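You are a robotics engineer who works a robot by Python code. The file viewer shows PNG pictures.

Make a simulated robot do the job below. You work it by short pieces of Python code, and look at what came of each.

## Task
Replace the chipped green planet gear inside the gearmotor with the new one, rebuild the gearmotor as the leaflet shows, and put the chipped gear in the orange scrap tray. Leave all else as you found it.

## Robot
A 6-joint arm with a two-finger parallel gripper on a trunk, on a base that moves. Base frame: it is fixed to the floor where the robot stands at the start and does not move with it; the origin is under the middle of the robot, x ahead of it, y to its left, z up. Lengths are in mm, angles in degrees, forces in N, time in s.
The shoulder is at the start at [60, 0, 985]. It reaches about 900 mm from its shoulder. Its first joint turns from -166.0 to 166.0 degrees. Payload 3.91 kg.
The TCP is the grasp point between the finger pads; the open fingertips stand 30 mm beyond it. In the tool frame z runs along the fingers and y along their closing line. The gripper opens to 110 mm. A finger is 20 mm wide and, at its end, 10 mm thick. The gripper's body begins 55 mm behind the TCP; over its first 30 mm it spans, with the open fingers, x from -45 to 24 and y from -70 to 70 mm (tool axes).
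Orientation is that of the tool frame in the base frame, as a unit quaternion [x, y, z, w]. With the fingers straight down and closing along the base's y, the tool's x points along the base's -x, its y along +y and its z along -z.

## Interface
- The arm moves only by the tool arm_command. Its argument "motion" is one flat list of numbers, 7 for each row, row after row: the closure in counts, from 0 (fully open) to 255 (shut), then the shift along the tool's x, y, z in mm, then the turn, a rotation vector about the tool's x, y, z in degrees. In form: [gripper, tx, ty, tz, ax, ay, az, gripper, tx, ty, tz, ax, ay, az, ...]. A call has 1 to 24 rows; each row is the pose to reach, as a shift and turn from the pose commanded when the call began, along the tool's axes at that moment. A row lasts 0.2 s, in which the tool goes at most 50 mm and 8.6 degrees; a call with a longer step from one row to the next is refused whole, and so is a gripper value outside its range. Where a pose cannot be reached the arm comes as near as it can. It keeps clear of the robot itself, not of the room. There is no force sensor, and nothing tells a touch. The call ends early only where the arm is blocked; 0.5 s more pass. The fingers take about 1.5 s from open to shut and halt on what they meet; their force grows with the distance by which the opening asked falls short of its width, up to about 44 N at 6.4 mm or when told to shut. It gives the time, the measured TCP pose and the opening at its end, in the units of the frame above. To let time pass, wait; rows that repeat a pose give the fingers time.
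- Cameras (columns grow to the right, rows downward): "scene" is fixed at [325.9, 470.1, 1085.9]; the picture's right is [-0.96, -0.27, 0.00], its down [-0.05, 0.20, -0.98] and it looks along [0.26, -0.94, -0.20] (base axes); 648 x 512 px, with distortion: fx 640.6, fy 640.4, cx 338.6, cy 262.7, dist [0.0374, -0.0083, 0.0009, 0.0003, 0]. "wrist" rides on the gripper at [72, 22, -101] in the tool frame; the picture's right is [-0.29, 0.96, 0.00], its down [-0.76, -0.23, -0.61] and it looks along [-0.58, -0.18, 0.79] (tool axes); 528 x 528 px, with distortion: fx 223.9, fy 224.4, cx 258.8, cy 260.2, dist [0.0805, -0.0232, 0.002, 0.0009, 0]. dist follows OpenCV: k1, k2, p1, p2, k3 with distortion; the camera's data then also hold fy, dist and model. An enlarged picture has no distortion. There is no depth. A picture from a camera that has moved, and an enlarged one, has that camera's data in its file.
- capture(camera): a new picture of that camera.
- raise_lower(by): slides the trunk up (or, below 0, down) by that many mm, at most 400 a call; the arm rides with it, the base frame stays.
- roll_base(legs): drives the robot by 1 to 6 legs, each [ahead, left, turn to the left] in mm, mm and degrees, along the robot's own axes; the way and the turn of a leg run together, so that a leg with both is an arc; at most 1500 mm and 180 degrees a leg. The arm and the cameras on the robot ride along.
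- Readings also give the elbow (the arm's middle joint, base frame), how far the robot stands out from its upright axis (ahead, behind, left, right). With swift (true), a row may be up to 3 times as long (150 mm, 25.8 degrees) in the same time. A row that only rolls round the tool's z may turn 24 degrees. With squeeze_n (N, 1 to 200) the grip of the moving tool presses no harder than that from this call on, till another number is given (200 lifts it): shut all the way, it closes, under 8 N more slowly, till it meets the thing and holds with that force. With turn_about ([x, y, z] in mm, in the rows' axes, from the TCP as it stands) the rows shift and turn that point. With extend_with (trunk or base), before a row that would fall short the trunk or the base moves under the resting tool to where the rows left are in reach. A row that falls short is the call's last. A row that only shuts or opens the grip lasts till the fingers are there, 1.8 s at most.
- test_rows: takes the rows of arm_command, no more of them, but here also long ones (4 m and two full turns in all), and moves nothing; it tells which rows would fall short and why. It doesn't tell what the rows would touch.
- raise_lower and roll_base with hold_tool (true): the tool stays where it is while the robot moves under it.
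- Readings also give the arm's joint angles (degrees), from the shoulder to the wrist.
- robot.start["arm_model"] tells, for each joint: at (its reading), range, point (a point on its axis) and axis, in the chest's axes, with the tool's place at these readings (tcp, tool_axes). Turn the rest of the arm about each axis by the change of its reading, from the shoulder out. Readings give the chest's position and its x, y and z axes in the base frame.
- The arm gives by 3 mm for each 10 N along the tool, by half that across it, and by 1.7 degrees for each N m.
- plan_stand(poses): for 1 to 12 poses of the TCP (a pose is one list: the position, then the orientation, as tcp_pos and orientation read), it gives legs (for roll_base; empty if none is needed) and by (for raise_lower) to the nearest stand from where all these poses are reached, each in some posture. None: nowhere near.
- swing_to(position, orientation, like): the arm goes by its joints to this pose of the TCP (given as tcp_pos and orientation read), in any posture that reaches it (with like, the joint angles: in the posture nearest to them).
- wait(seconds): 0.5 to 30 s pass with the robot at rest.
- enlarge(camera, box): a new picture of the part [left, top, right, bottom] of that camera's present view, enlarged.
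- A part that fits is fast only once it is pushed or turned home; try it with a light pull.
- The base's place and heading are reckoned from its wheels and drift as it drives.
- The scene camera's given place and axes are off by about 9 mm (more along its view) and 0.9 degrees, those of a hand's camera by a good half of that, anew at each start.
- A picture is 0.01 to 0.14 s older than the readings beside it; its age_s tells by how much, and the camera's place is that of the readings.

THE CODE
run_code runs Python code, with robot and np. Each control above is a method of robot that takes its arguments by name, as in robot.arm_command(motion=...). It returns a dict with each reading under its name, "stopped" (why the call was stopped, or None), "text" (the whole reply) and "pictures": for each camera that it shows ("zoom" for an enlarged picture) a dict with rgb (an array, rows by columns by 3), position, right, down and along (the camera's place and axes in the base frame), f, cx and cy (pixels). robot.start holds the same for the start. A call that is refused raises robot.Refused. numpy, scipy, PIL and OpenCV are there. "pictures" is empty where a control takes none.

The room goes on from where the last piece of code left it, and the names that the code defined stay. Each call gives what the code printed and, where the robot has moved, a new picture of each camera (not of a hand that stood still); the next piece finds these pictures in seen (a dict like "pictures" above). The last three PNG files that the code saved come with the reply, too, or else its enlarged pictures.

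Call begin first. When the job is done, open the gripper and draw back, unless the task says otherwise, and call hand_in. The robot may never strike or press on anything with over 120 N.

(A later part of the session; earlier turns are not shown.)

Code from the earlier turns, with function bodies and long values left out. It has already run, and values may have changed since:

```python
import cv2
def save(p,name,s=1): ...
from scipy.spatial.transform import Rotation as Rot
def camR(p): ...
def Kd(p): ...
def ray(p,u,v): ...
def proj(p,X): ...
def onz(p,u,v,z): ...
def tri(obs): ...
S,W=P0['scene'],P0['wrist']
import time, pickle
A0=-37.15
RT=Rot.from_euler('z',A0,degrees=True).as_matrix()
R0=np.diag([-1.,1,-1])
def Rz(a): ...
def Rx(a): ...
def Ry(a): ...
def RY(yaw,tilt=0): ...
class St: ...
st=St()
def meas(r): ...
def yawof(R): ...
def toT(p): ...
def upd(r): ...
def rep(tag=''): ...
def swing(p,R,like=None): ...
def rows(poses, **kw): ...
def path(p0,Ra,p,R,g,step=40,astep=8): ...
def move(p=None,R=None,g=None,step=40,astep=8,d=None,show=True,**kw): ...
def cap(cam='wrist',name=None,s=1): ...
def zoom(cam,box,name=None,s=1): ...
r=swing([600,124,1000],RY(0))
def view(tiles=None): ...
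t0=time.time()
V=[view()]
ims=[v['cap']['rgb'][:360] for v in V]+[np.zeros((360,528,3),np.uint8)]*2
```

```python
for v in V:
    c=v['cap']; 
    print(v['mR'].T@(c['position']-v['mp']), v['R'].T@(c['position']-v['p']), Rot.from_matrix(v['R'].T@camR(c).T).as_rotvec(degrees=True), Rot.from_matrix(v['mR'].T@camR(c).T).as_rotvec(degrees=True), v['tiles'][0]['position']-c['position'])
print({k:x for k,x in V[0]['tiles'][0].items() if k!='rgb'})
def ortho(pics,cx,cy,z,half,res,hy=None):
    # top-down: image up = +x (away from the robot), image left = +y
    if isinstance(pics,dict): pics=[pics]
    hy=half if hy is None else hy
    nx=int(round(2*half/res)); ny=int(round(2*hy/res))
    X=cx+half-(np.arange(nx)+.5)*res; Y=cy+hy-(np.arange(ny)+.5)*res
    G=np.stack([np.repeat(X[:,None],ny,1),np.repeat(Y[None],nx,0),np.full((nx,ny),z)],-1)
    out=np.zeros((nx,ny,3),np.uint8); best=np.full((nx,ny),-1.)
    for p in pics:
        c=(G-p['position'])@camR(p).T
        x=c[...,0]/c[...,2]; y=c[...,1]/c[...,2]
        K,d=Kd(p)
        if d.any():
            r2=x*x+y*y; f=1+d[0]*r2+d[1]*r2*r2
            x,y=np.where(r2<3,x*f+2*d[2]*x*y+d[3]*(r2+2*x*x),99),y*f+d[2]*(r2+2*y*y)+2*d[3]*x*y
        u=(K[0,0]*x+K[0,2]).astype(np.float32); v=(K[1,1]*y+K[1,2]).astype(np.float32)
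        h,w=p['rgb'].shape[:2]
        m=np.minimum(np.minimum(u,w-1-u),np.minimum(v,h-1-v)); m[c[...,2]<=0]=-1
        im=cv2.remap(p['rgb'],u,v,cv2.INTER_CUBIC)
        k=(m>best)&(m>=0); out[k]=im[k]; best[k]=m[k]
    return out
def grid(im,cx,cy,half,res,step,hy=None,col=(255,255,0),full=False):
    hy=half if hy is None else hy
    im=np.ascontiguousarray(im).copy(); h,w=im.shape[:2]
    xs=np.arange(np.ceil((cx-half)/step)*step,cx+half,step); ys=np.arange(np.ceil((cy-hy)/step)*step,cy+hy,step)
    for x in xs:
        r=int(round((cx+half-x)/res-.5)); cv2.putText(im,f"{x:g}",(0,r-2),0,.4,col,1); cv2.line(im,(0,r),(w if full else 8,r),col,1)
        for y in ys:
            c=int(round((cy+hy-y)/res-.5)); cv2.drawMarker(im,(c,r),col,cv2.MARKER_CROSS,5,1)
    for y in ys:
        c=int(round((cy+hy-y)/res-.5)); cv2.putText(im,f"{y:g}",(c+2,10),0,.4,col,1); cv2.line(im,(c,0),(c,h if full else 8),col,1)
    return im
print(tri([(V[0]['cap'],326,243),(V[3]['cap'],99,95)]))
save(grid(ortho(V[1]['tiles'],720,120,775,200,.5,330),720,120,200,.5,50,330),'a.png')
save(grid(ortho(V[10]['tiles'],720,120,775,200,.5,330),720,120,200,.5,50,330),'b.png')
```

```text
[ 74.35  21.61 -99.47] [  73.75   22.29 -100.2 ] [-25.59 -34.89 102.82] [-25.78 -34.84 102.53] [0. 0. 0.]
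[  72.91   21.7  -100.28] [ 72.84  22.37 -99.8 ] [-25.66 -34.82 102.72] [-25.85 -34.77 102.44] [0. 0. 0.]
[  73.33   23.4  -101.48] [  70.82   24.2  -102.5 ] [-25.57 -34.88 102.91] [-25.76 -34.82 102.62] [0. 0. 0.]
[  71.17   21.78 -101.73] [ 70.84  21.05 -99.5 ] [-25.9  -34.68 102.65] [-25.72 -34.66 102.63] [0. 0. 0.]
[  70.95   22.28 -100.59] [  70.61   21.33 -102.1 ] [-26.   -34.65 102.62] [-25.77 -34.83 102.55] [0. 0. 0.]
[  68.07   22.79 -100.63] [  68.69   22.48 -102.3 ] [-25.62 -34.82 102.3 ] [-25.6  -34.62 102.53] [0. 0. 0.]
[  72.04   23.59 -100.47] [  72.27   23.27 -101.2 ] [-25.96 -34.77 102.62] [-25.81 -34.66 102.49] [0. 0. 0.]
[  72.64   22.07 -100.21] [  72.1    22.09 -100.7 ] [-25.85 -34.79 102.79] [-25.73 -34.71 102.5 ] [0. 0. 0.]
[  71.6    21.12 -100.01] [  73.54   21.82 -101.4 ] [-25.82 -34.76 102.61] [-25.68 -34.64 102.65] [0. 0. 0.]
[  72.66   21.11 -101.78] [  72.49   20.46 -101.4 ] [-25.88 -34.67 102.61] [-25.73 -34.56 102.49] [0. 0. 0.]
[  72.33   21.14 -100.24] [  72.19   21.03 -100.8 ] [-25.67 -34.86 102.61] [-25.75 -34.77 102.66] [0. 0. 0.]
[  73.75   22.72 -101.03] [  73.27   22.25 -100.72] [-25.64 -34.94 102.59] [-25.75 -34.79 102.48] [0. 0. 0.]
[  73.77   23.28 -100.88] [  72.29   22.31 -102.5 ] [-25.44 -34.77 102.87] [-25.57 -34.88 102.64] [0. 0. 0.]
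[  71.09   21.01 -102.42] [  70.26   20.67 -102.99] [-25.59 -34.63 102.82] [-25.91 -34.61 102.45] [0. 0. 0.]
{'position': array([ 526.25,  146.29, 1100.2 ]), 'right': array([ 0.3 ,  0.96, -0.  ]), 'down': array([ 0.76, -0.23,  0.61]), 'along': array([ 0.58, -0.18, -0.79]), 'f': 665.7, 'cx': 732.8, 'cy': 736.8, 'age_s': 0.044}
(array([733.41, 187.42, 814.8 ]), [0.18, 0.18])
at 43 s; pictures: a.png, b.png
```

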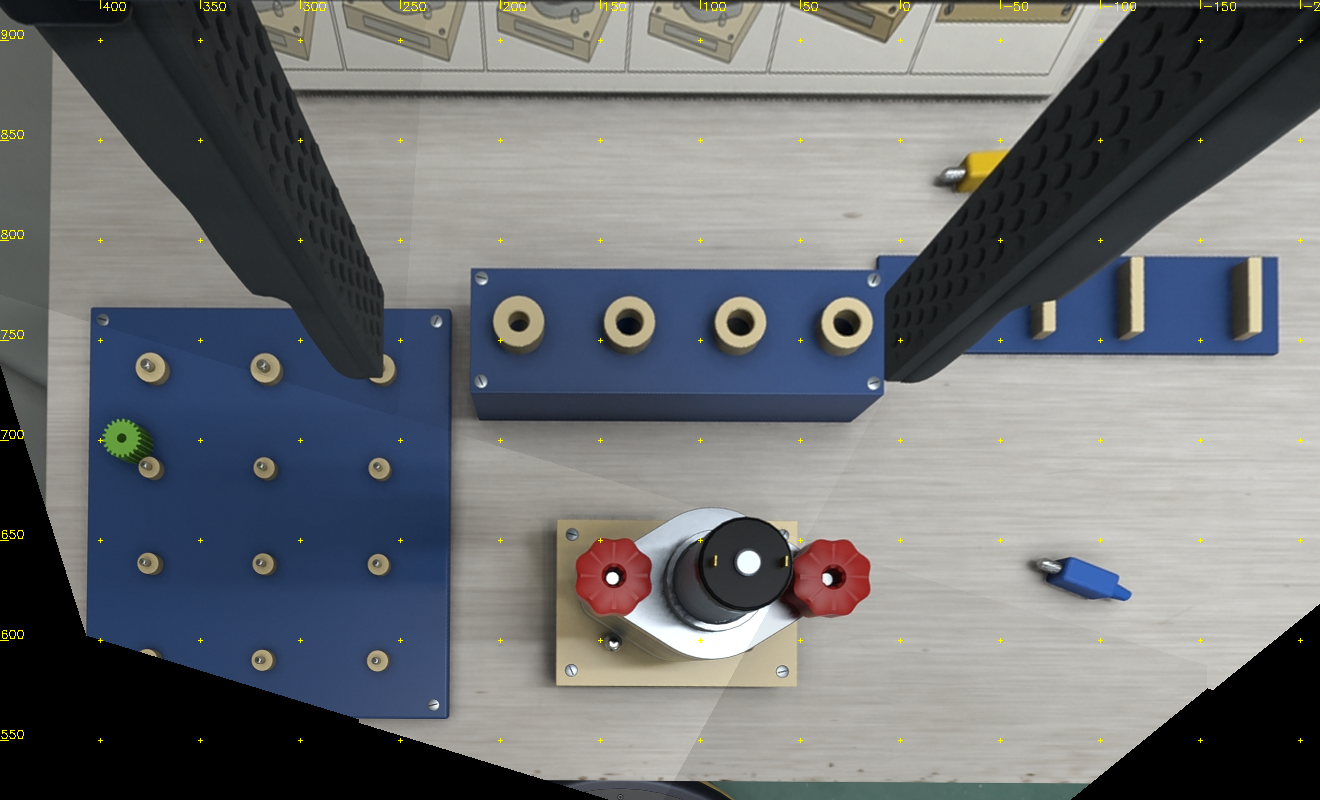

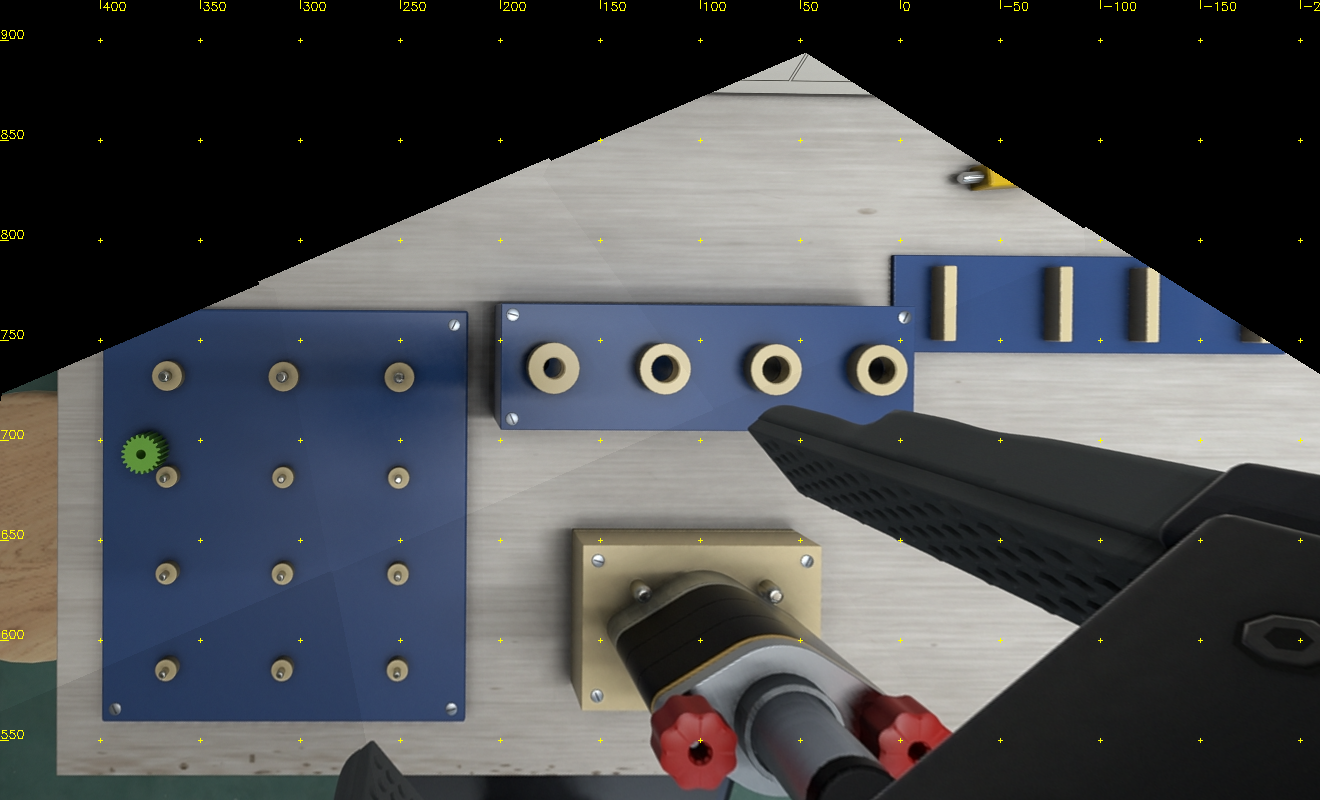

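```python
def tri3(obs):
    A=np.zeros((3,3));b=np.zeros(3);rs=[]
    for o,X in obs:
        w=np.array(X,float)-o; w/=np.linalg.norm(w); rs.append((o,w))
        M=np.eye(3)-np.outer(w,w);A+=M;b+=M@o
    X=np.linalg.solve(A,b)
    return X,[round(float(np.linalg.norm(np.cross(X-o,w))),2) for o,w in rs]
o1,o2=V[1]['cap']['position'],V[10]['cap']['position']
def px(u,v): return [920-v*.5,450-u*.5,775]
for nm,a,b in [('s0',(518,320),(553,367)),('s3',(847,321),(881,369)),('peg',(379,467),(398,478)),('pegL',(149,366),(166,376)),('peg3',(377,660),(397,671)),('ms',(436,321),(454,325)),('ms2',(433,705),(451,709)),('ns',(572,534),(598,560)),('ns2',(571,670),(597,695)),('bs',(481,278),(512,315)),('bs2',(873,279),(904,317)),('knot',(852,215),(868,211))]:
    print(nm,tri3([(o1,px(*a)),(o2,px(*b))]))
```

```text
s0 (array([738.29, 185.03, 814.95]), [3.79, 3.79])
s3 (array([738.01,  43.37, 814.71]), [2.67, 2.67])
peg (array([683.17, 253.3 , 787.86]), [3.45, 3.45])
pegL (array([731.99, 365.12, 785.28]), [2.87, 2.87])
peg3 (array([591.06, 253.81, 788.69]), [3.6, 3.6])
ms (array([756.16, 226.79, 783.17]), [3.84, 3.84])
ms2 (array([569.41, 228.11, 783.49]), [3.78, 3.78])
ns (array([648.97, 161.28, 799.38]), [3.68, 3.68])
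ns2 (array([586.55, 161.57, 798.56]), [3.81, 3.81])
bs (array([760.68, 201.83, 808.46]), [3.81, 3.81])
bs2 (array([760.31,  28.77, 808.73]), [2.74, 2.74])
knot (array([812.44,  22.36, 778.37]), [3.23, 3.23])
at 43 s; pictures: none, as the robot has not moved
```

```python
from scipy import ndimage as ndi
from scipy.optimize import least_squares
F={}
for i in range(4): F[f's{i}']=dict(X=np.array([738.2,185-47.2*i,814.8]),r=10.8)
for a,x in enumerate([591,637,683,732]):
    for b,y in enumerate([253.5,309.3,365.1]): F[f'p{a}{b}']=dict(X=np.array([x,y,787.]),r=5.0 if a<3 else 7.0)
def fitcirc(P,r=None):
    c=P.mean(0); 
    if r is None:
        f=lambda q:np.hypot(*(P-q[:2]).T)-q[2]; q0=[c[0],c[1],np.hypot(*(P-c).T).mean()]
    else:
        f=lambda q:np.hypot(*(P-q[:2]).T)-r; q0=c
    s=least_squares(f,q0,loss='cauchy',f_scale=.08)
    return s.x,f(s.x)
def findcirc(pics,X,r,search,chan=lambda im:im[...,0].astype(float),sign=-1,res=.1,band=.7,fixr=False,angs=None):
    half=r+search+2
    im=ortho(pics,X[0],X[1],X[2],half,res)
    if (im.sum(2)==0).mean()>.3: return None
    g=ndi.gaussian_filter(chan(im),1.2); n=g.shape[0]; c0=(n-1)/2
    th=np.radians(np.arange(0,360,5.) if angs is None else angs)
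    if search>0:
        m=int((r+1.2)/res); yy,xx=np.mgrid[-m:m+1,-m:m+1]; rr=np.hypot(xx,yy)*res
        k=((rr<r)&(rr>r-1))/((rr<r)&(rr>r-1)).sum()-((rr>r)&(rr<r+1))/((rr>r)&(rr<r+1)).sum()
        sc=cv2.filter2D(g,-1,-sign*k); Y,Xx=np.mgrid[:n,:n]; sc[np.hypot(Y-c0,Xx-c0)*res>search]=-1e9
        cy,cx=np.unravel_index(sc.argmax(),sc.shape)
    else: cy=cx=c0
    rc=r
    for it in range(2):
        rs=np.arange(rc-band,rc+band,.02)/res
        pr=ndi.map_coordinates(g,[cy+np.outer(np.sin(th),rs),cx+np.outer(np.cos(th),rs)],order=3)
        d=sign*np.gradient(pr,axis=1); j=d.argmax(1); ok=(j>0)&(j<len(rs)-1)&(d.max(1)>.15*np.median(d.max(1)))
        if ok.sum()<12: return None
        P=np.stack([cy+np.sin(th)*rs[j],cx+np.cos(th)*rs[j]],1)[ok]*res
        q,e=fitcirc(P,r if fixr else None); cy,cx=q[:2]/res; rc=r if fixr else q[2]
        if abs(rc-r)>1: return None
    return dict(X=np.array([X[0]-(cy-c0)*res,X[1]-(cx-c0)*res,X[2]]),r=rc,inl=(np.abs(e)<.15).sum()/len(th),im=im,c=(cx,cy),con=np.median(d.max(1))/.02,res=res)
def thumbs(L,n=12,sz=110):
    T=[]
    for lab,o in L:
        im=np.ascontiguousarray(o['im']).copy(); s=sz/im.shape[0]; im=cv2.resize(im,(sz,sz),interpolation=cv2.INTER_AREA)
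        cv2.circle(im,(int((o['c'][0]+.5)*s*16-8),int((o['c'][1]+.5)*s*16-8)),int(o['r']/o['res']*s*16),(255,0,0),1,cv2.LINE_AA,4); cv2.putText(im,lab,(0,10),0,.35,(0,255,0),1); T.append(im)
    while len(T)%n: T.append(np.zeros((sz,sz,3),np.uint8))
    return np.vstack([np.hstack(T[i:i+n]) for i in range(0,len(T),n)])
OBS=[];L=[]
for i,v in enumerate(V):
    for k,f in F.items():
        o=findcirc(v['tiles'],f['X'],f['r'],9)
        if o and o['inl']>.6 and o['con']>30:
            c=v['cap']; w=camR(c)@(o['X']-c['position']); OBS.append((i,k,w[:2]/w[2])); L.append((f"{i} {k} {o['r']:.2f}",o))
print(len(OBS)); save(thumbs(L,15,100),'a.png')
```

```text
157
at 43 s; pictures: a.png
```

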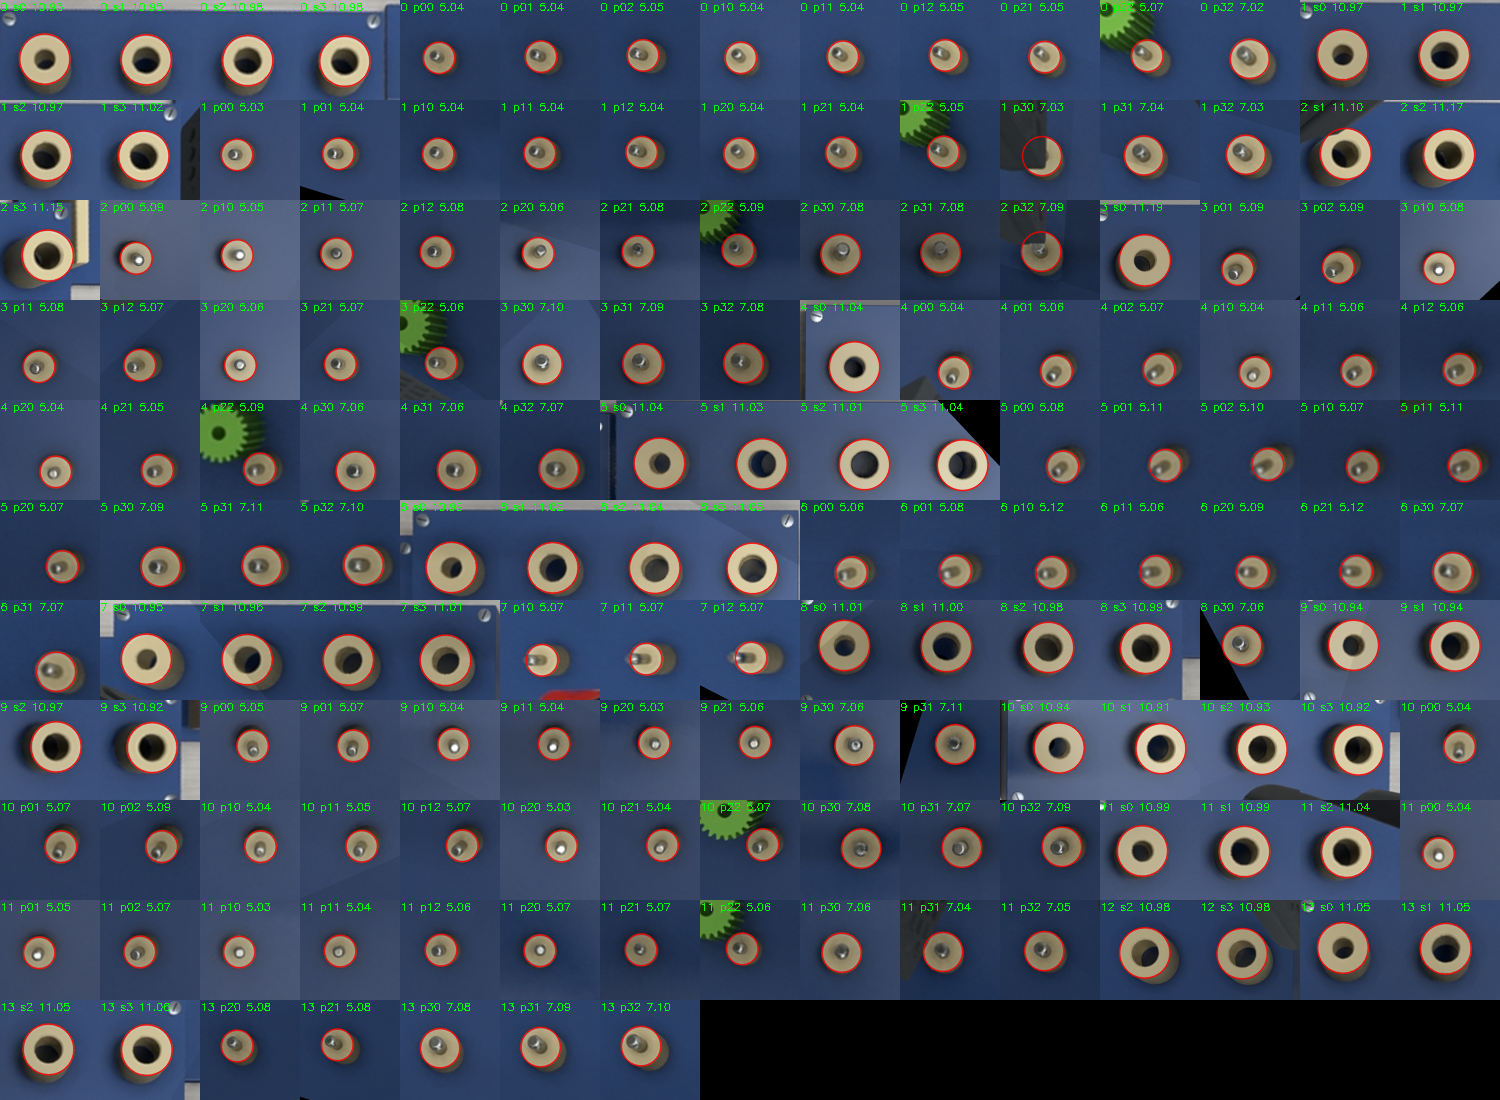

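```python
HE0_R=Rot.from_matrix([v['mR'].T@camR(v['cap']).T for v in V]).mean().as_matrix(); HE0_p=np.array([72.,22,-101])
def orth(M):
    u,s,vt=np.linalg.svd(M); return u@vt
def est_tool(v):
    Rc=orth(camR(v['cap']).T)@HE0_R.T
    R=Rot.from_matrix([Rc,v['mR']]).mean().as_matrix()
    pc=v['cap']['position']-R@HE0_p
    return (pc+v['mp'])/2,R
def BA(V,OBS,F,intr=False):
    keys=sorted({k for _,k,_ in OBS}); ki={k:i for i,k in enumerate(keys)}
    E=[est_tool(v) for v in V]; nv=len(V)
    vi=np.array([o[0] for o in OBS]); fi=np.array([ki[o[1]] for o in OBS]); uv=np.array([o[2] for o in OBS])
    Ep=np.array([e[0] for e in E]); ER=np.array([e[1] for e in E]); Cp=np.array([v['p'] for v in V])
    def un(q):
        hp=HE0_p+q[:3]; hR=HE0_R@Rot.from_rotvec(q[3:6],degrees=True).as_matrix()
        d=q[9:9+6*nv].reshape(nv,6); tp=Ep+d[:,:3]; tR=Rot.from_rotvec(d[:,3:],degrees=True).as_matrix()@ER
        return hp,hR,d,tp,tR,q[9+6*nv:].reshape(-1,3)
    def res(q):
        hp,hR,d,tp,tR,X=un(q); cp=tp+tR@hp; cR=tR@hR
        w=np.einsum('nji,nj->ni',cR[vi],X[fi]-cp[vi])
        e=(w[:,:2]/w[:,2:]*(1+q[6]/100)+q[7:9]/100-uv)/.0003
        e=e/np.sqrt(np.sqrt(1+(e**2).sum(1,keepdims=True)/4))
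        return np.r_[e.ravel(),(d[:,:3]/.6).ravel(),(d[:,3:]/.07).ravel(),((tp-Cp)/.7).ravel(),q[6:9]/(1 if intr else 1e-4)]
    q0=np.r_[np.zeros(9+6*nv),np.array([F[k]['X'] for k in keys]).ravel()]
    s=least_squares(res,q0,x_scale='jac')
    hp,hR,d,tp,tR,X=un(s.x); e=s.fun[:2*len(OBS)]
    sd=np.sqrt(np.diag(np.linalg.inv(s.jac.T@s.jac)))
    print('rms',e.std(),'HE',s.x[:9],'sd',sd[:9])
    return hp,hR,tp,tR,dict(zip(keys,X)),d
hp,hR,tp,tR,XX,d=BA(V,OBS,F,True)
hp,hR,tp,tR,XX,d=BA(V,OBS,F,False)
for i,v in enumerate(V): print(i,'true-cmd',tp[i]-v['p'],Rot.from_matrix(tR[i]@v['R'].T).as_rotvec(degrees=True),'true-meas',d[i])
for k,X in XX.items(): print(k,X)
```

```text
rms 0.16593639570694121 HE [ 2.77 -5.9   1.36 -0.47  0.44 -0.08 -0.11 -0.04 -0.13] sd [0.26 0.2  1.22 0.06 0.05 0.06 0.13 0.03 0.1 ]
rms 0.18365142874127977 HE [ 2.91 -5.79  0.87 -0.53  0.45 -0.08  0.   -0.   -0.  ] sd [0.19 0.18 1.15 0.03 0.05 0.06 0.   0.   0.  ]
0 true-cmd [-0.25  0.07 -0.24] [-0.09  0.03 -0.27] true-meas [ 0.59  0.05 -0.11 -0.03 -0.04  0.04]
1 true-cmd [-0.45  0.25 -0.78] [-0.04  0.06 -0.25] true-meas [ 0.19  0.14  0.15 -0.   -0.   -0.  ]
2 true-cmd [1.58 0.74 0.44] [-0.04  0.06 -0.24] true-meas [ 0.02 -0.28 -0.73  0.01 -0.02  0.11]
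3 true-cmd [ 0.61 -0.17 -2.16] [ 0.16  0.01 -0.05] true-meas [-0.45 -0.66 -0.4   0.   -0.03 -0.01]
4 true-cmd [0.32 0.4  1.28] [-0.    0.23 -0.01] true-meas [ 0.5  -0.68 -0.04  0.02 -0.01 -0.02]
5 true-cmd [-1.12  0.72  1.28] [ 0.19 -0.03  0.1 ] true-meas [ 0.2  -0.11 -0.39 -0.    0.03 -0.06]
6 true-cmd [ 0.   -0.29  0.36] [ 0.16  0.07 -0.15] true-meas [ 0.45 -0.27 -0.28  0.   -0.01 -0.05]
7 true-cmd [-0.14  0.15 -0.3 ] [ 0.13  0.01 -0.23] true-meas [-0.44  0.   -0.5  -0.01  0.01  0.02]
8 true-cmd [-0.75  0.61  0.7 ] [-0.04 -0.07 -0.05] true-meas [ 0.12 -0.63 -0.37  0.04  0.02 -0.03]
9 true-cmd [-0.48  0.3   0.57] [-0.06 -0.09 -0.06] true-meas [ 0.62  0.34  0.42  0.05 -0.    0.02]
10 true-cmd [-0.65  0.03  0.63] [ 0.04  0.1  -0.1 ] true-meas [-0.19 -0.56  0.4  -0.03  0.02 -0.05]
11 true-cmd [-0.78 -0.22 -0.41] [-0.2   0.09 -0.08] true-meas [-0.15  0.1  -0.33 -0.02  0.05  0.  ]
12 true-cmd [ 0.63 -0.23  1.12] [ 0.01  0.14 -0.28] true-meas [ 0.4   0.33 -0.23  0.01 -0.02 -0.01]
13 true-cmd [-0.15 -0.46  1.04] [ 0.13  0.21 -0.22] true-meas [-0.66  0.83 -0.18  0.04  0.02  0.07]
p00 [589.31 252.2  788.92]
p01 [589.35 307.2  788.99]
p02 [589.39 362.2  789.03]
p10 [635.31 252.17 788.9 ]
p11 [635.35 307.17 788.95]
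p12 [635.39 362.19 788.97]
p20 [681.32 252.13 788.87]
p21 [681.36 307.14 788.91]
p22 [681.41 362.16 788.96]
p30 [729.33 252.08 788.84]
p31 [729.38 307.11 788.87]
p32 [729.42 362.13 788.91]
s0 [736.31 184.06 815.61]
s1 [736.27 136.02 815.6 ]
s2 [736.22  88.   815.58]
s3 [736.17  41.97 815.54]
at 43 s; pictures: none, as the robot has not moved
```

```python
HE_p,HE_R=hp.copy(),hR.copy()
for k in XX: F[k]['X']=XX[k].copy(); F[k]['r']={'s':11.0}.get(k[0],5.05 if k[1]!='3' else 7.05)
def setpose(pic,tp,tR):
    q=dict(pic); cR=tR@HE_R
    q['position']=tp+tR@HE_p; q['right'],q['down'],q['along']=cR.T; return q
for i,v in enumerate(V):
    v['tp'],v['tR']=tp[i],tR[i]; v['T']=[setpose(t,tp[i],tR[i]) for t in v['tiles']]
def toolpic(pic): return setpose(pic,np.zeros(3),np.eye(3))
move([640,124,990],0)
FG={}
for g in [0,128,200,255]:
    move(g=g); 
    FG[g]=(st.w,[zoom('wrist',b) for b in ([130,170,330,370],[230,160,430,360])])
save(np.hstack([FG[255][1][0]['rgb'],FG[200][1][0]['rgb']]),'a.png',1.5)
save(np.hstack([FG[0][1][0]['rgb'],FG[0][1][1]['rgb']]),'b.png',1.5)
move(g=255)
zoom('scene',[230,130,370,270],'c.png',1.5)
```

```text
cmd [640. 124. 990.] yaw 0.0 | meas-cmd [-0.68  0.07  0.5 ] rot [ 0.11  0.04 -0.19] w 110.1 stop None t 44.4
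 cmd [640. 124. 990.] yaw 0.0 | meas-cmd [-0.54  0.05  0.5 ] rot [ 0.11  0.04 -0.19] w 110.1 stop None t 44.6
 cmd [640. 124. 990.] yaw 0.0 | meas-cmd [ 2.32  0.08 -0.4 ] rot [-0.07  0.22 -0.19] w 55.4 stop None t 45.8
 cmd [640. 124. 990.] yaw 0.0 | meas-cmd [ 1.57 -0.74  0.6 ] rot [-0.07  0.22 -0.19] w 24.1 stop None t 46.6
 cmd [640. 124. 990.] yaw 0.0 | meas-cmd [-0.28 -0.13 -0.6 ] rot [-0.07  0.22 -0.19] w 0.1 stop None t 47.4
 cmd [640. 124. 990.] yaw 0.0 | meas-cmd [-0.28 -0.13 -0.6 ] rot [-0.07  0.22 -0.19] w 0.1 stop None t 47.7
at 48 s; pictures: scene, wrist, a.png, b.png, c.png
```

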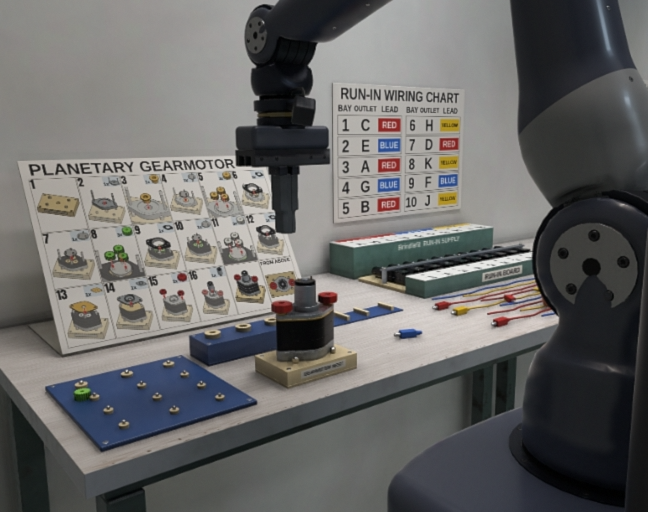

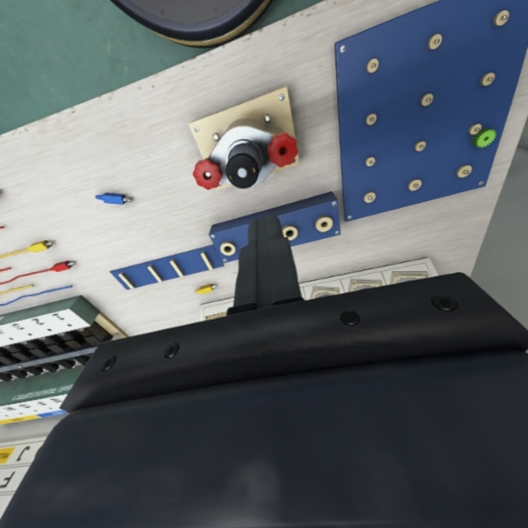

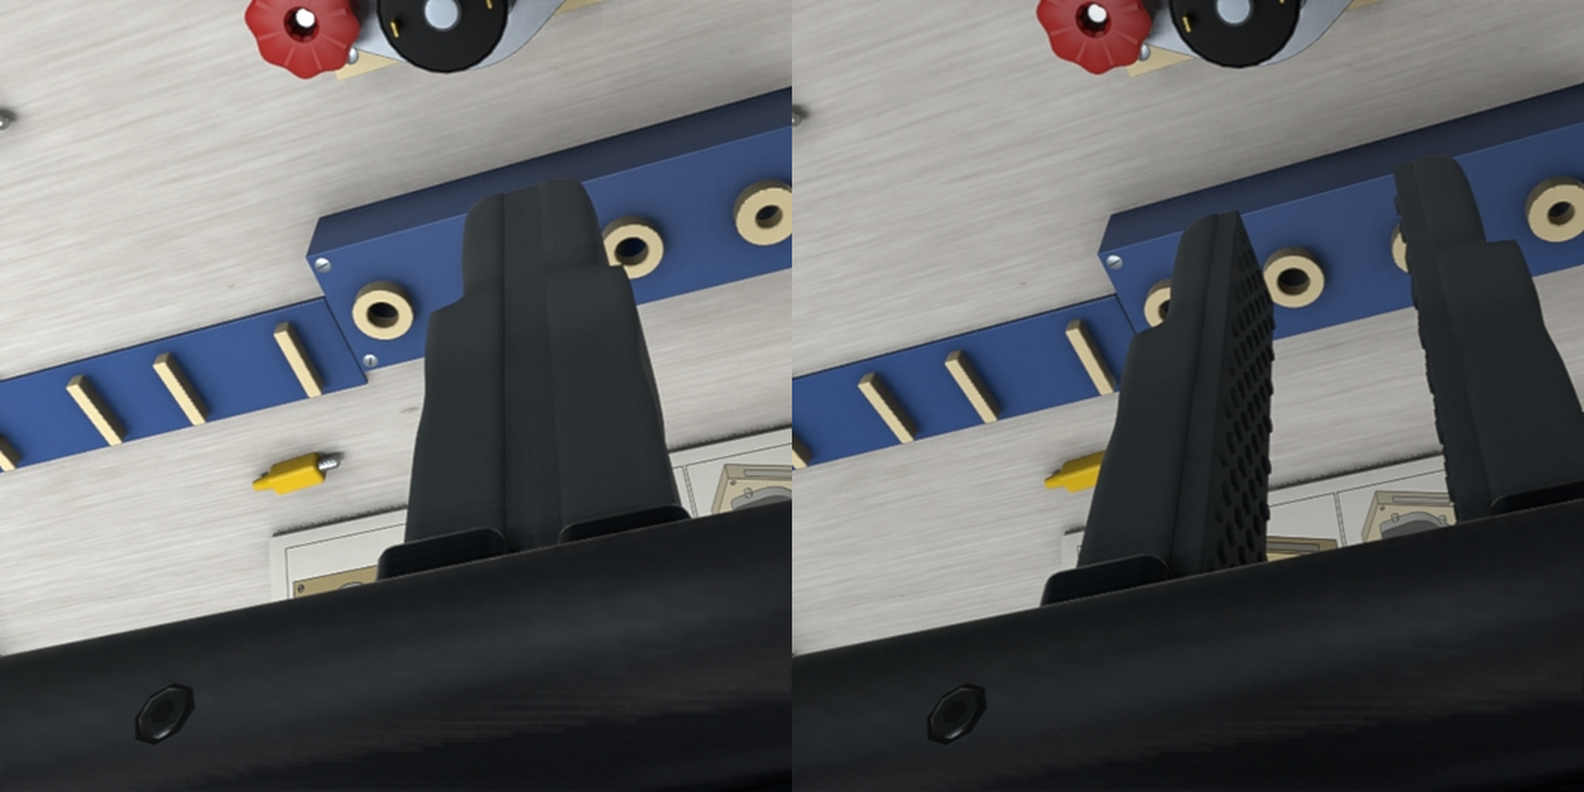

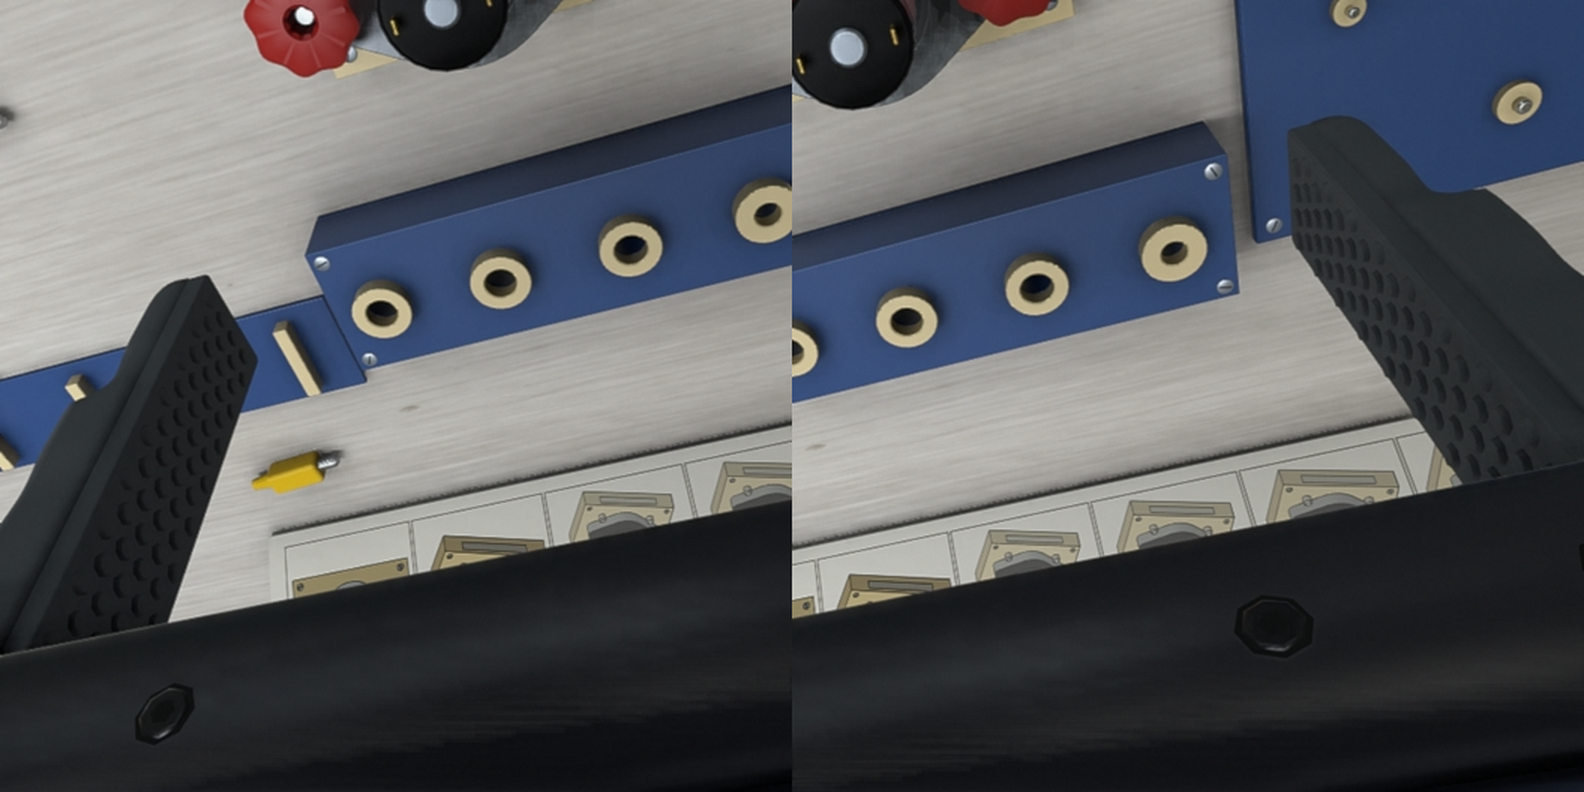

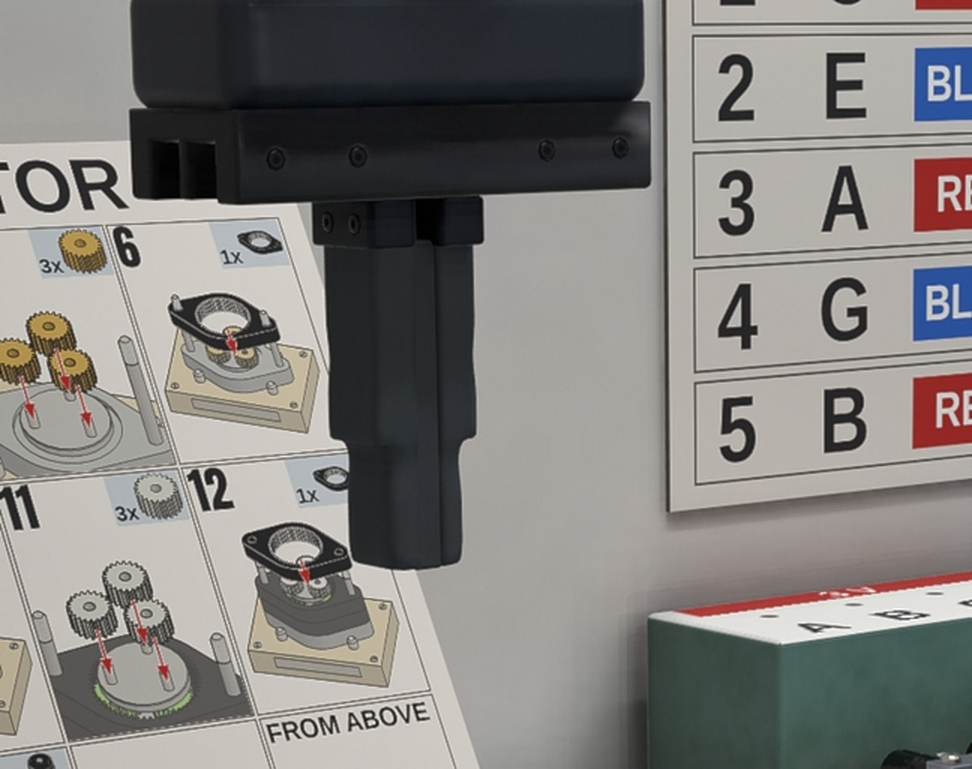

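```python
ims=[]
for g in [0,128,200]:
    w,ps=FG[g]; T=[toolpic(p) for p in ps]
    im=grid(ortho(T,0,0,30,16,.1,72),0,0,16,.1,5,72); ims.append(im); print(w)
save(np.vstack(ims),'a.png')
T=[toolpic(p) for p in FG[0][1]]
print(tri([(T[0],206/1.5,276/1.5),(T[1],(1288-792)/1.5,129/1.5)]))
```

```text
110.1
55.4
24.1
(array([  74.91,   16.21, -100.13]), [0.0, 0.0])
at 48 s; pictures: a.png
```

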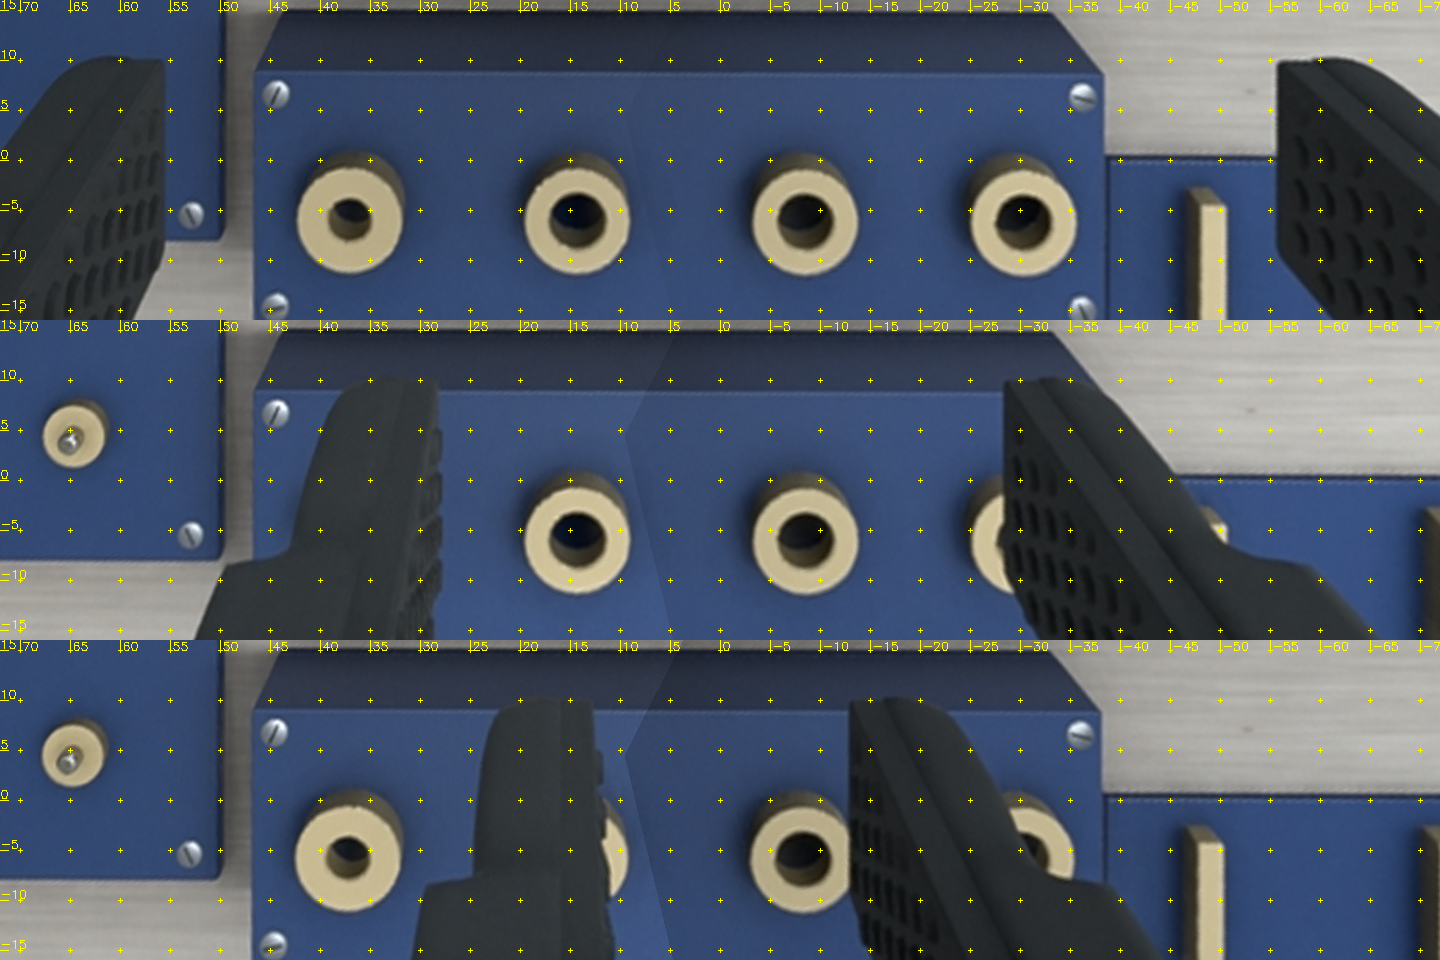

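```python
tan=lambda im:im[...,0].astype(float)-im[...,2]
blu=lambda im:(im[...,2].astype(float)-im[...,0])/(im.astype(float).sum(2)+30)*300
tann=lambda im:-blu(im)
def locate(Vs,X,r,search,chan,sign,inl=.5,con=10,show=None,band=.7,fixr=False):
    X=np.array(X,float)
    for it in range(2):
        obs=[];L=[]
        for i,v in enumerate(Vs):
            o=findcirc(v['T'],X,r,search if it==0 else .6,chan,sign,band=band,fixr=fixr)
            if o and o['inl']>inl and o['con']>con: obs.append((v['T'][0]['position'],o['X'])); L.append((f"{i} {o['r']:.2f}",o))
        if len(obs)<2: return None,None,L
        while True:
            X,e=tri3(obs)
            if max(e)<.25 or len(obs)<=3: break
            j=int(np.argmax(e)); obs.pop(j); L.pop(j)
        r=r if fixr else np.median([o['r'] for _,o in L])
    print(X,'r %.2f'%r,e)
    return X,r,L
LL=[]
for k,X,ch in [('n0',(647.5,160,800),tann),('n1',(585.5,160,800),tann),('n2',(647.5,63,800),tann),('n3',(585.5,63,800),tann),('b0',(759,201,809.5),blu),('b1',(714,201,809.5),blu),('b2',(759,27,809.5),blu),('b3',(714,27,809.5),blu),('m0',(754,226,785),blu),('m1',(568,227,785),blu),('m2',(754,388,785),blu),('m3',(568,388,785),blu)]:
    print(k,end=' ')
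    X,r_,L=locate(V,X,2.9,3.5,ch,1)
    if X is not None: F[k]=dict(X=X,r=r_,chan=ch,sign=1); LL+=L[:5]
save(thumbs(LL,15,100),'a.png')
ims=[grid(ortho(V[i]['T'],616,112,875,40,.15,70),616,112,40,.15,10,70) for i in (0,1,5,8)]
save(np.vstack([np.hstack(ims[:2]),np.hstack(ims[2:])]),'b.png')
```

```text
n0 [647.2  160.06 800.82] r 2.74 [0.07, 0.04, 0.05, 0.12, 0.08, 0.15, 0.03, 0.05, 0.08, 0.08, 0.12]
n1 [585.2  160.13 800.83] r 2.73 [0.08, 0.05, 0.04, 0.14, 0.08, 0.06, 0.03, 0.05]
n2 [647.1   64.08 800.78] r 2.70 [0.15, 0.23, 0.1, 0.09, 0.07, 0.03, 0.14, 0.08, 0.08, 0.14, 0.07]
n3 [585.08  64.16 800.83] r 2.73 [0.04, 0.08, 0.08, 0.07]
b0 [759.32 201.03 809.1 ] r 3.04 [0.01, 0.02, 0.05, 0.1, 0.03, 0.05, 0.02, 0.09, 0.05, 0.02, 0.06, 0.02, 0.05]
b1 [713.26 201.05 809.09] r 2.97 [0.06, 0.03, 0.04, 0.08, 0.02, 0.05, 0.06, 0.05, 0.07, 0.03, 0.07, 0.05]
b2 [759.19  26.95 808.93] r 3.14 [0.15, 0.05, 0.07, 0.04, 0.05, 0.09, 0.1, 0.0, 0.03]
b3 [713.15  27.04 808.94] r 3.03 [0.05, 0.03, 0.05, 0.06, 0.02, 0.06, 0.04, 0.22, 0.07, 0.08]
m0 [754.29 226.   785.05] r 3.07 [0.04, 0.05, 0.07, 0.1, 0.03, 0.07, 0.1, 0.1, 0.03, 0.05, 0.03, 0.03]
m1 [568.29 226.18 785.14] r 2.96 [0.02, 0.0, 0.07, 0.09, 0.13, 0.18, 0.04, 0.07, 0.04]
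m2 [754.42 388.04 785.3 ] r 3.12 [0.03, 0.02, 0.07, 0.05, 0.16, 0.08, 0.03]
m3 [568.37 388.17 785.3 ] r 3.07 [0.08, 0.06, 0.1, 0.11, 0.02, 0.03]
at 48 s; pictures: a.png, b.png
```

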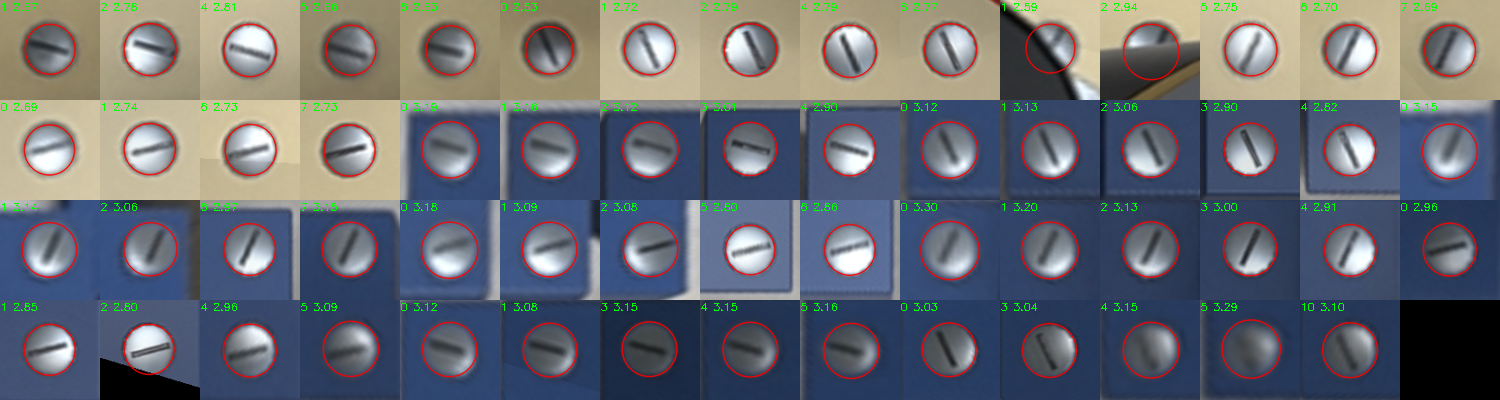

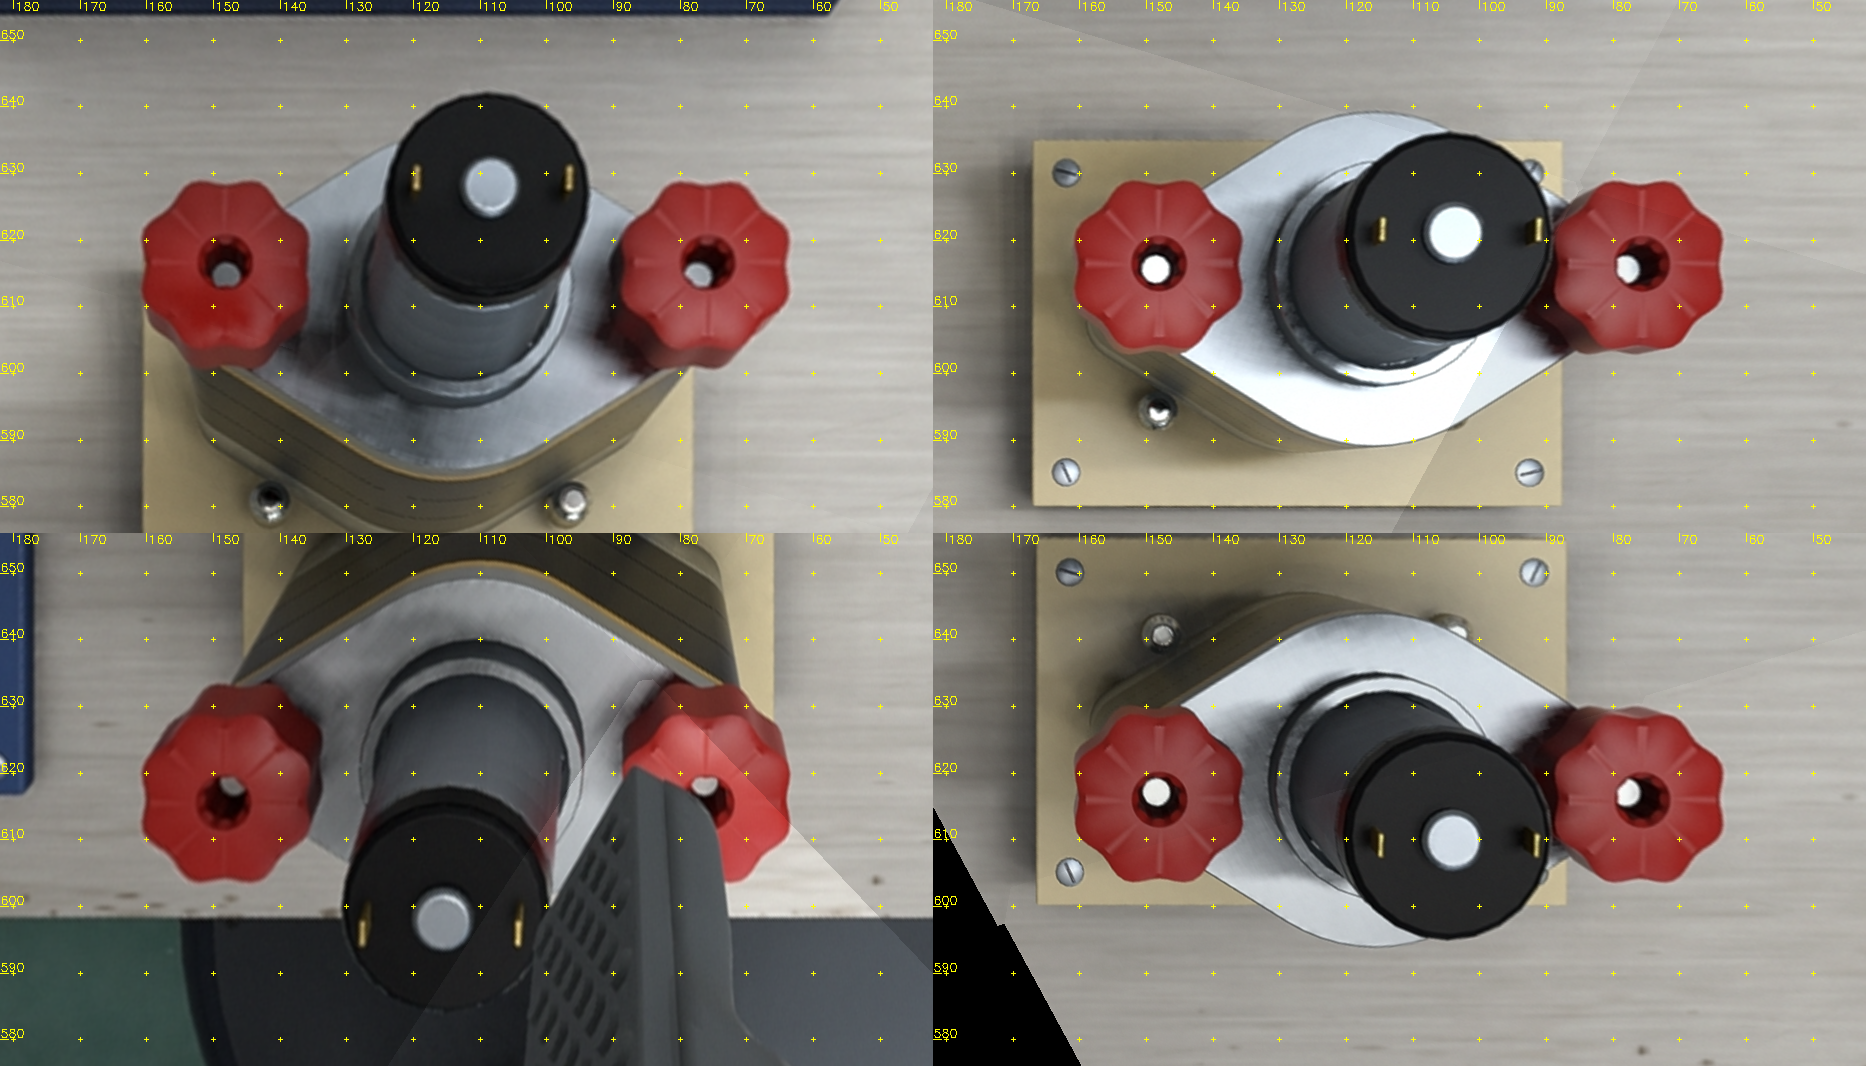

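```python
red=lambda im:im[...,0].astype(float)
def repose(pic,cp,cR):
    q=dict(pic); q['position']=cp; q['right'],q['down'],q['along']=cR.T; return q
def pnp(obs,cp0,cR0,sp=1.,sr=.1,piv=None):
    X=np.array([F[k]['X'] for k,_ in obs]); uv=np.array([u for _,u in obs]); wt=np.array([1. if k[0] in 'sp' else .4 for k,_ in obs])[:,None]
    piv=cp0 if piv is None else piv
    def un(q):
        dR=Rot.from_rotvec(q[3:],degrees=True).as_matrix(); return piv+q[:3]+dR@(cp0-piv),dR@cR0
    def res(q):
        cp,cR=un(q); w=(X-cp)@cR; e=(w[:,:2]/w[:,2:]-uv)/.00015*wt
        e=e/np.sqrt(np.sqrt(1+(e**2).sum(1,keepdims=True)/4))
        return np.r_[e.ravel(),q[:3]/sp,q[3:]/sr]
    s=least_squares(res,np.zeros(6)); cp,cR=un(s.x); w=(X-cp)@cR
    err=np.linalg.norm(w[:,:2]/w[:,2:]-uv,axis=1)*w[:,2]
    return cp,cR,err,np.sqrt(np.diag(np.linalg.inv(s.jac.T@s.jac)))
def detect(pics,keys,search,inl=.6):
    obs=[]
    for k in keys:
        f=F[k]; o=findcirc(pics,f['X'],f['r'],search,f.get('chan',red),f.get('sign',-1))
        if o and o['inl']>inl and o['con']>20 and abs(o['r']-f['r'])<.4:
            w=camR(pics[0])@(o['X']-pics[0]['position']); obs.append((k,w[:2]/w[2]))
    return obs
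SZ=[zoom('scene',b) for b in ([40,350,170,455],[140,340,270,443],[185,300,315,403],[240,265,380,376])]
# first guess from hand-picked points of the start picture
Sc=toT(S)
pts={'m3':(104.5,442.5),'m1':(249,399.5),'m2':(53,387),'m0':(178.5,358),'s0':(212,331.3),'n1':(291,372.3),'n3':(343,355.2),'n0':(268.4,358)}
ob=[]
for k,(u,v) in pts.items():
    o,w=ray(Sc,u,v); w=camR(Sc)@w; ob.append((k,w[:2]/w[2]))
cp,cR,err,sd=pnp(ob,Sc['position'],orth(camR(Sc).T),3,.5); print(cp-Sc['position'],err)
for srch in (3,1):
    T=[repose(z,cp,cR) for z in SZ]
    ob=detect(T,list(F),srch,.35); cp,cR,err,sd=pnp(ob,cp,cR,10,1); print([k for k,_ in ob],cp-Sc['position'],err,sd)
SC_p,SC_R=cp,cR
def szoom(box,name=None,s=1): 
    z=repose(zoom('scene',box),SC_p,SC_R)
    if name: save(z,name,s)
    return z
def sbox(X,half):
    uv=proj(repose(S,SC_p,SC_R),X)[0]; d=np.linalg.norm(np.array(X)-SC_p); h=max(half*640/d,20)
    return [uv[0]-h*1.26,uv[1]-h,uv[0]+h*1.26,uv[1]+h]
def side(pic,X,half,res,hz=None,step=5,az=None):
    # vertical plane through X, facing the camera; labelled with z
    hz=half if hz is None else hz
    X=np.array(X,float); d=X-pic['position']; d[2]=0; d/=np.linalg.norm(d)
    if az is not None: d=np.array([np.cos(np.radians(az)),np.sin(np.radians(az)),0])
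    M=np.array([[0,0,1.],[-d[1],d[0],0],-d]); M[2]=np.cross(M[0],M[1])
    q=dict(pic); q['position']=M@(pic['position']-np.array([X[0],X[1],0]))
    for k in('right','down','along'): q[k]=M@pic[k]
    return grid(ortho(q,X[2],0,0,hz,res,half),X[2],0,hz,res,step,half)
C=np.array([616.15,112.1])
z=szoom(sbox([*C,850],62)); save(side(z,[*C,850],55,.1,55,5,az=0),'a.png')
save(side(z,[*C,850],55,.1,55,5),'b.png')
```

```text
[-5.87 -0.61 -0.97] [0.17 0.32 3.22 3.06 0.15 4.63 9.68 9.07]
['s0', 's1', 's2', 'p00', 'p01', 'p02', 'p10', 'p11', 'p12', 'p20', 'p21', 'p22', 'p30', 'p31', 'p32', 'n0', 'n1', 'n3', 'b0', 'b1', 'm0', 'm1', 'm3'] [-11.16  -0.07  -4.63] [0.02 0.08 0.14 0.02 0.02 0.03 0.02 0.01 0.02 0.01 0.02 0.01 0.02 0.02 0.03 0.17 0.15 0.14 0.08 0.06 0.11 0.04 0.07] [0.4  0.36 0.48 0.03 0.03 0.03]
['s0', 's1', 's2', 'p00', 'p01', 'p02', 'p10', 'p11', 'p12', 'p20', 'p21', 'p22', 'p30', 'p31', 'p32', 'n0', 'n1', 'n3', 'b0', 'b1', 'm0', 'm1', 'm2', 'm3'] [-11.13  -0.15  -4.69] [0.04 0.06 0.19 0.01 0.02 0.03 0.02 0.01 0.03 0.02 0.02 0.01 0.02 0.01 0.04 0.18 0.13 0.14 0.11 0.1  0.14 0.06 0.06 0.07] [0.39 0.36 0.48 0.03 0.03 0.03]
at 48 s; pictures: a.png, b.png
```

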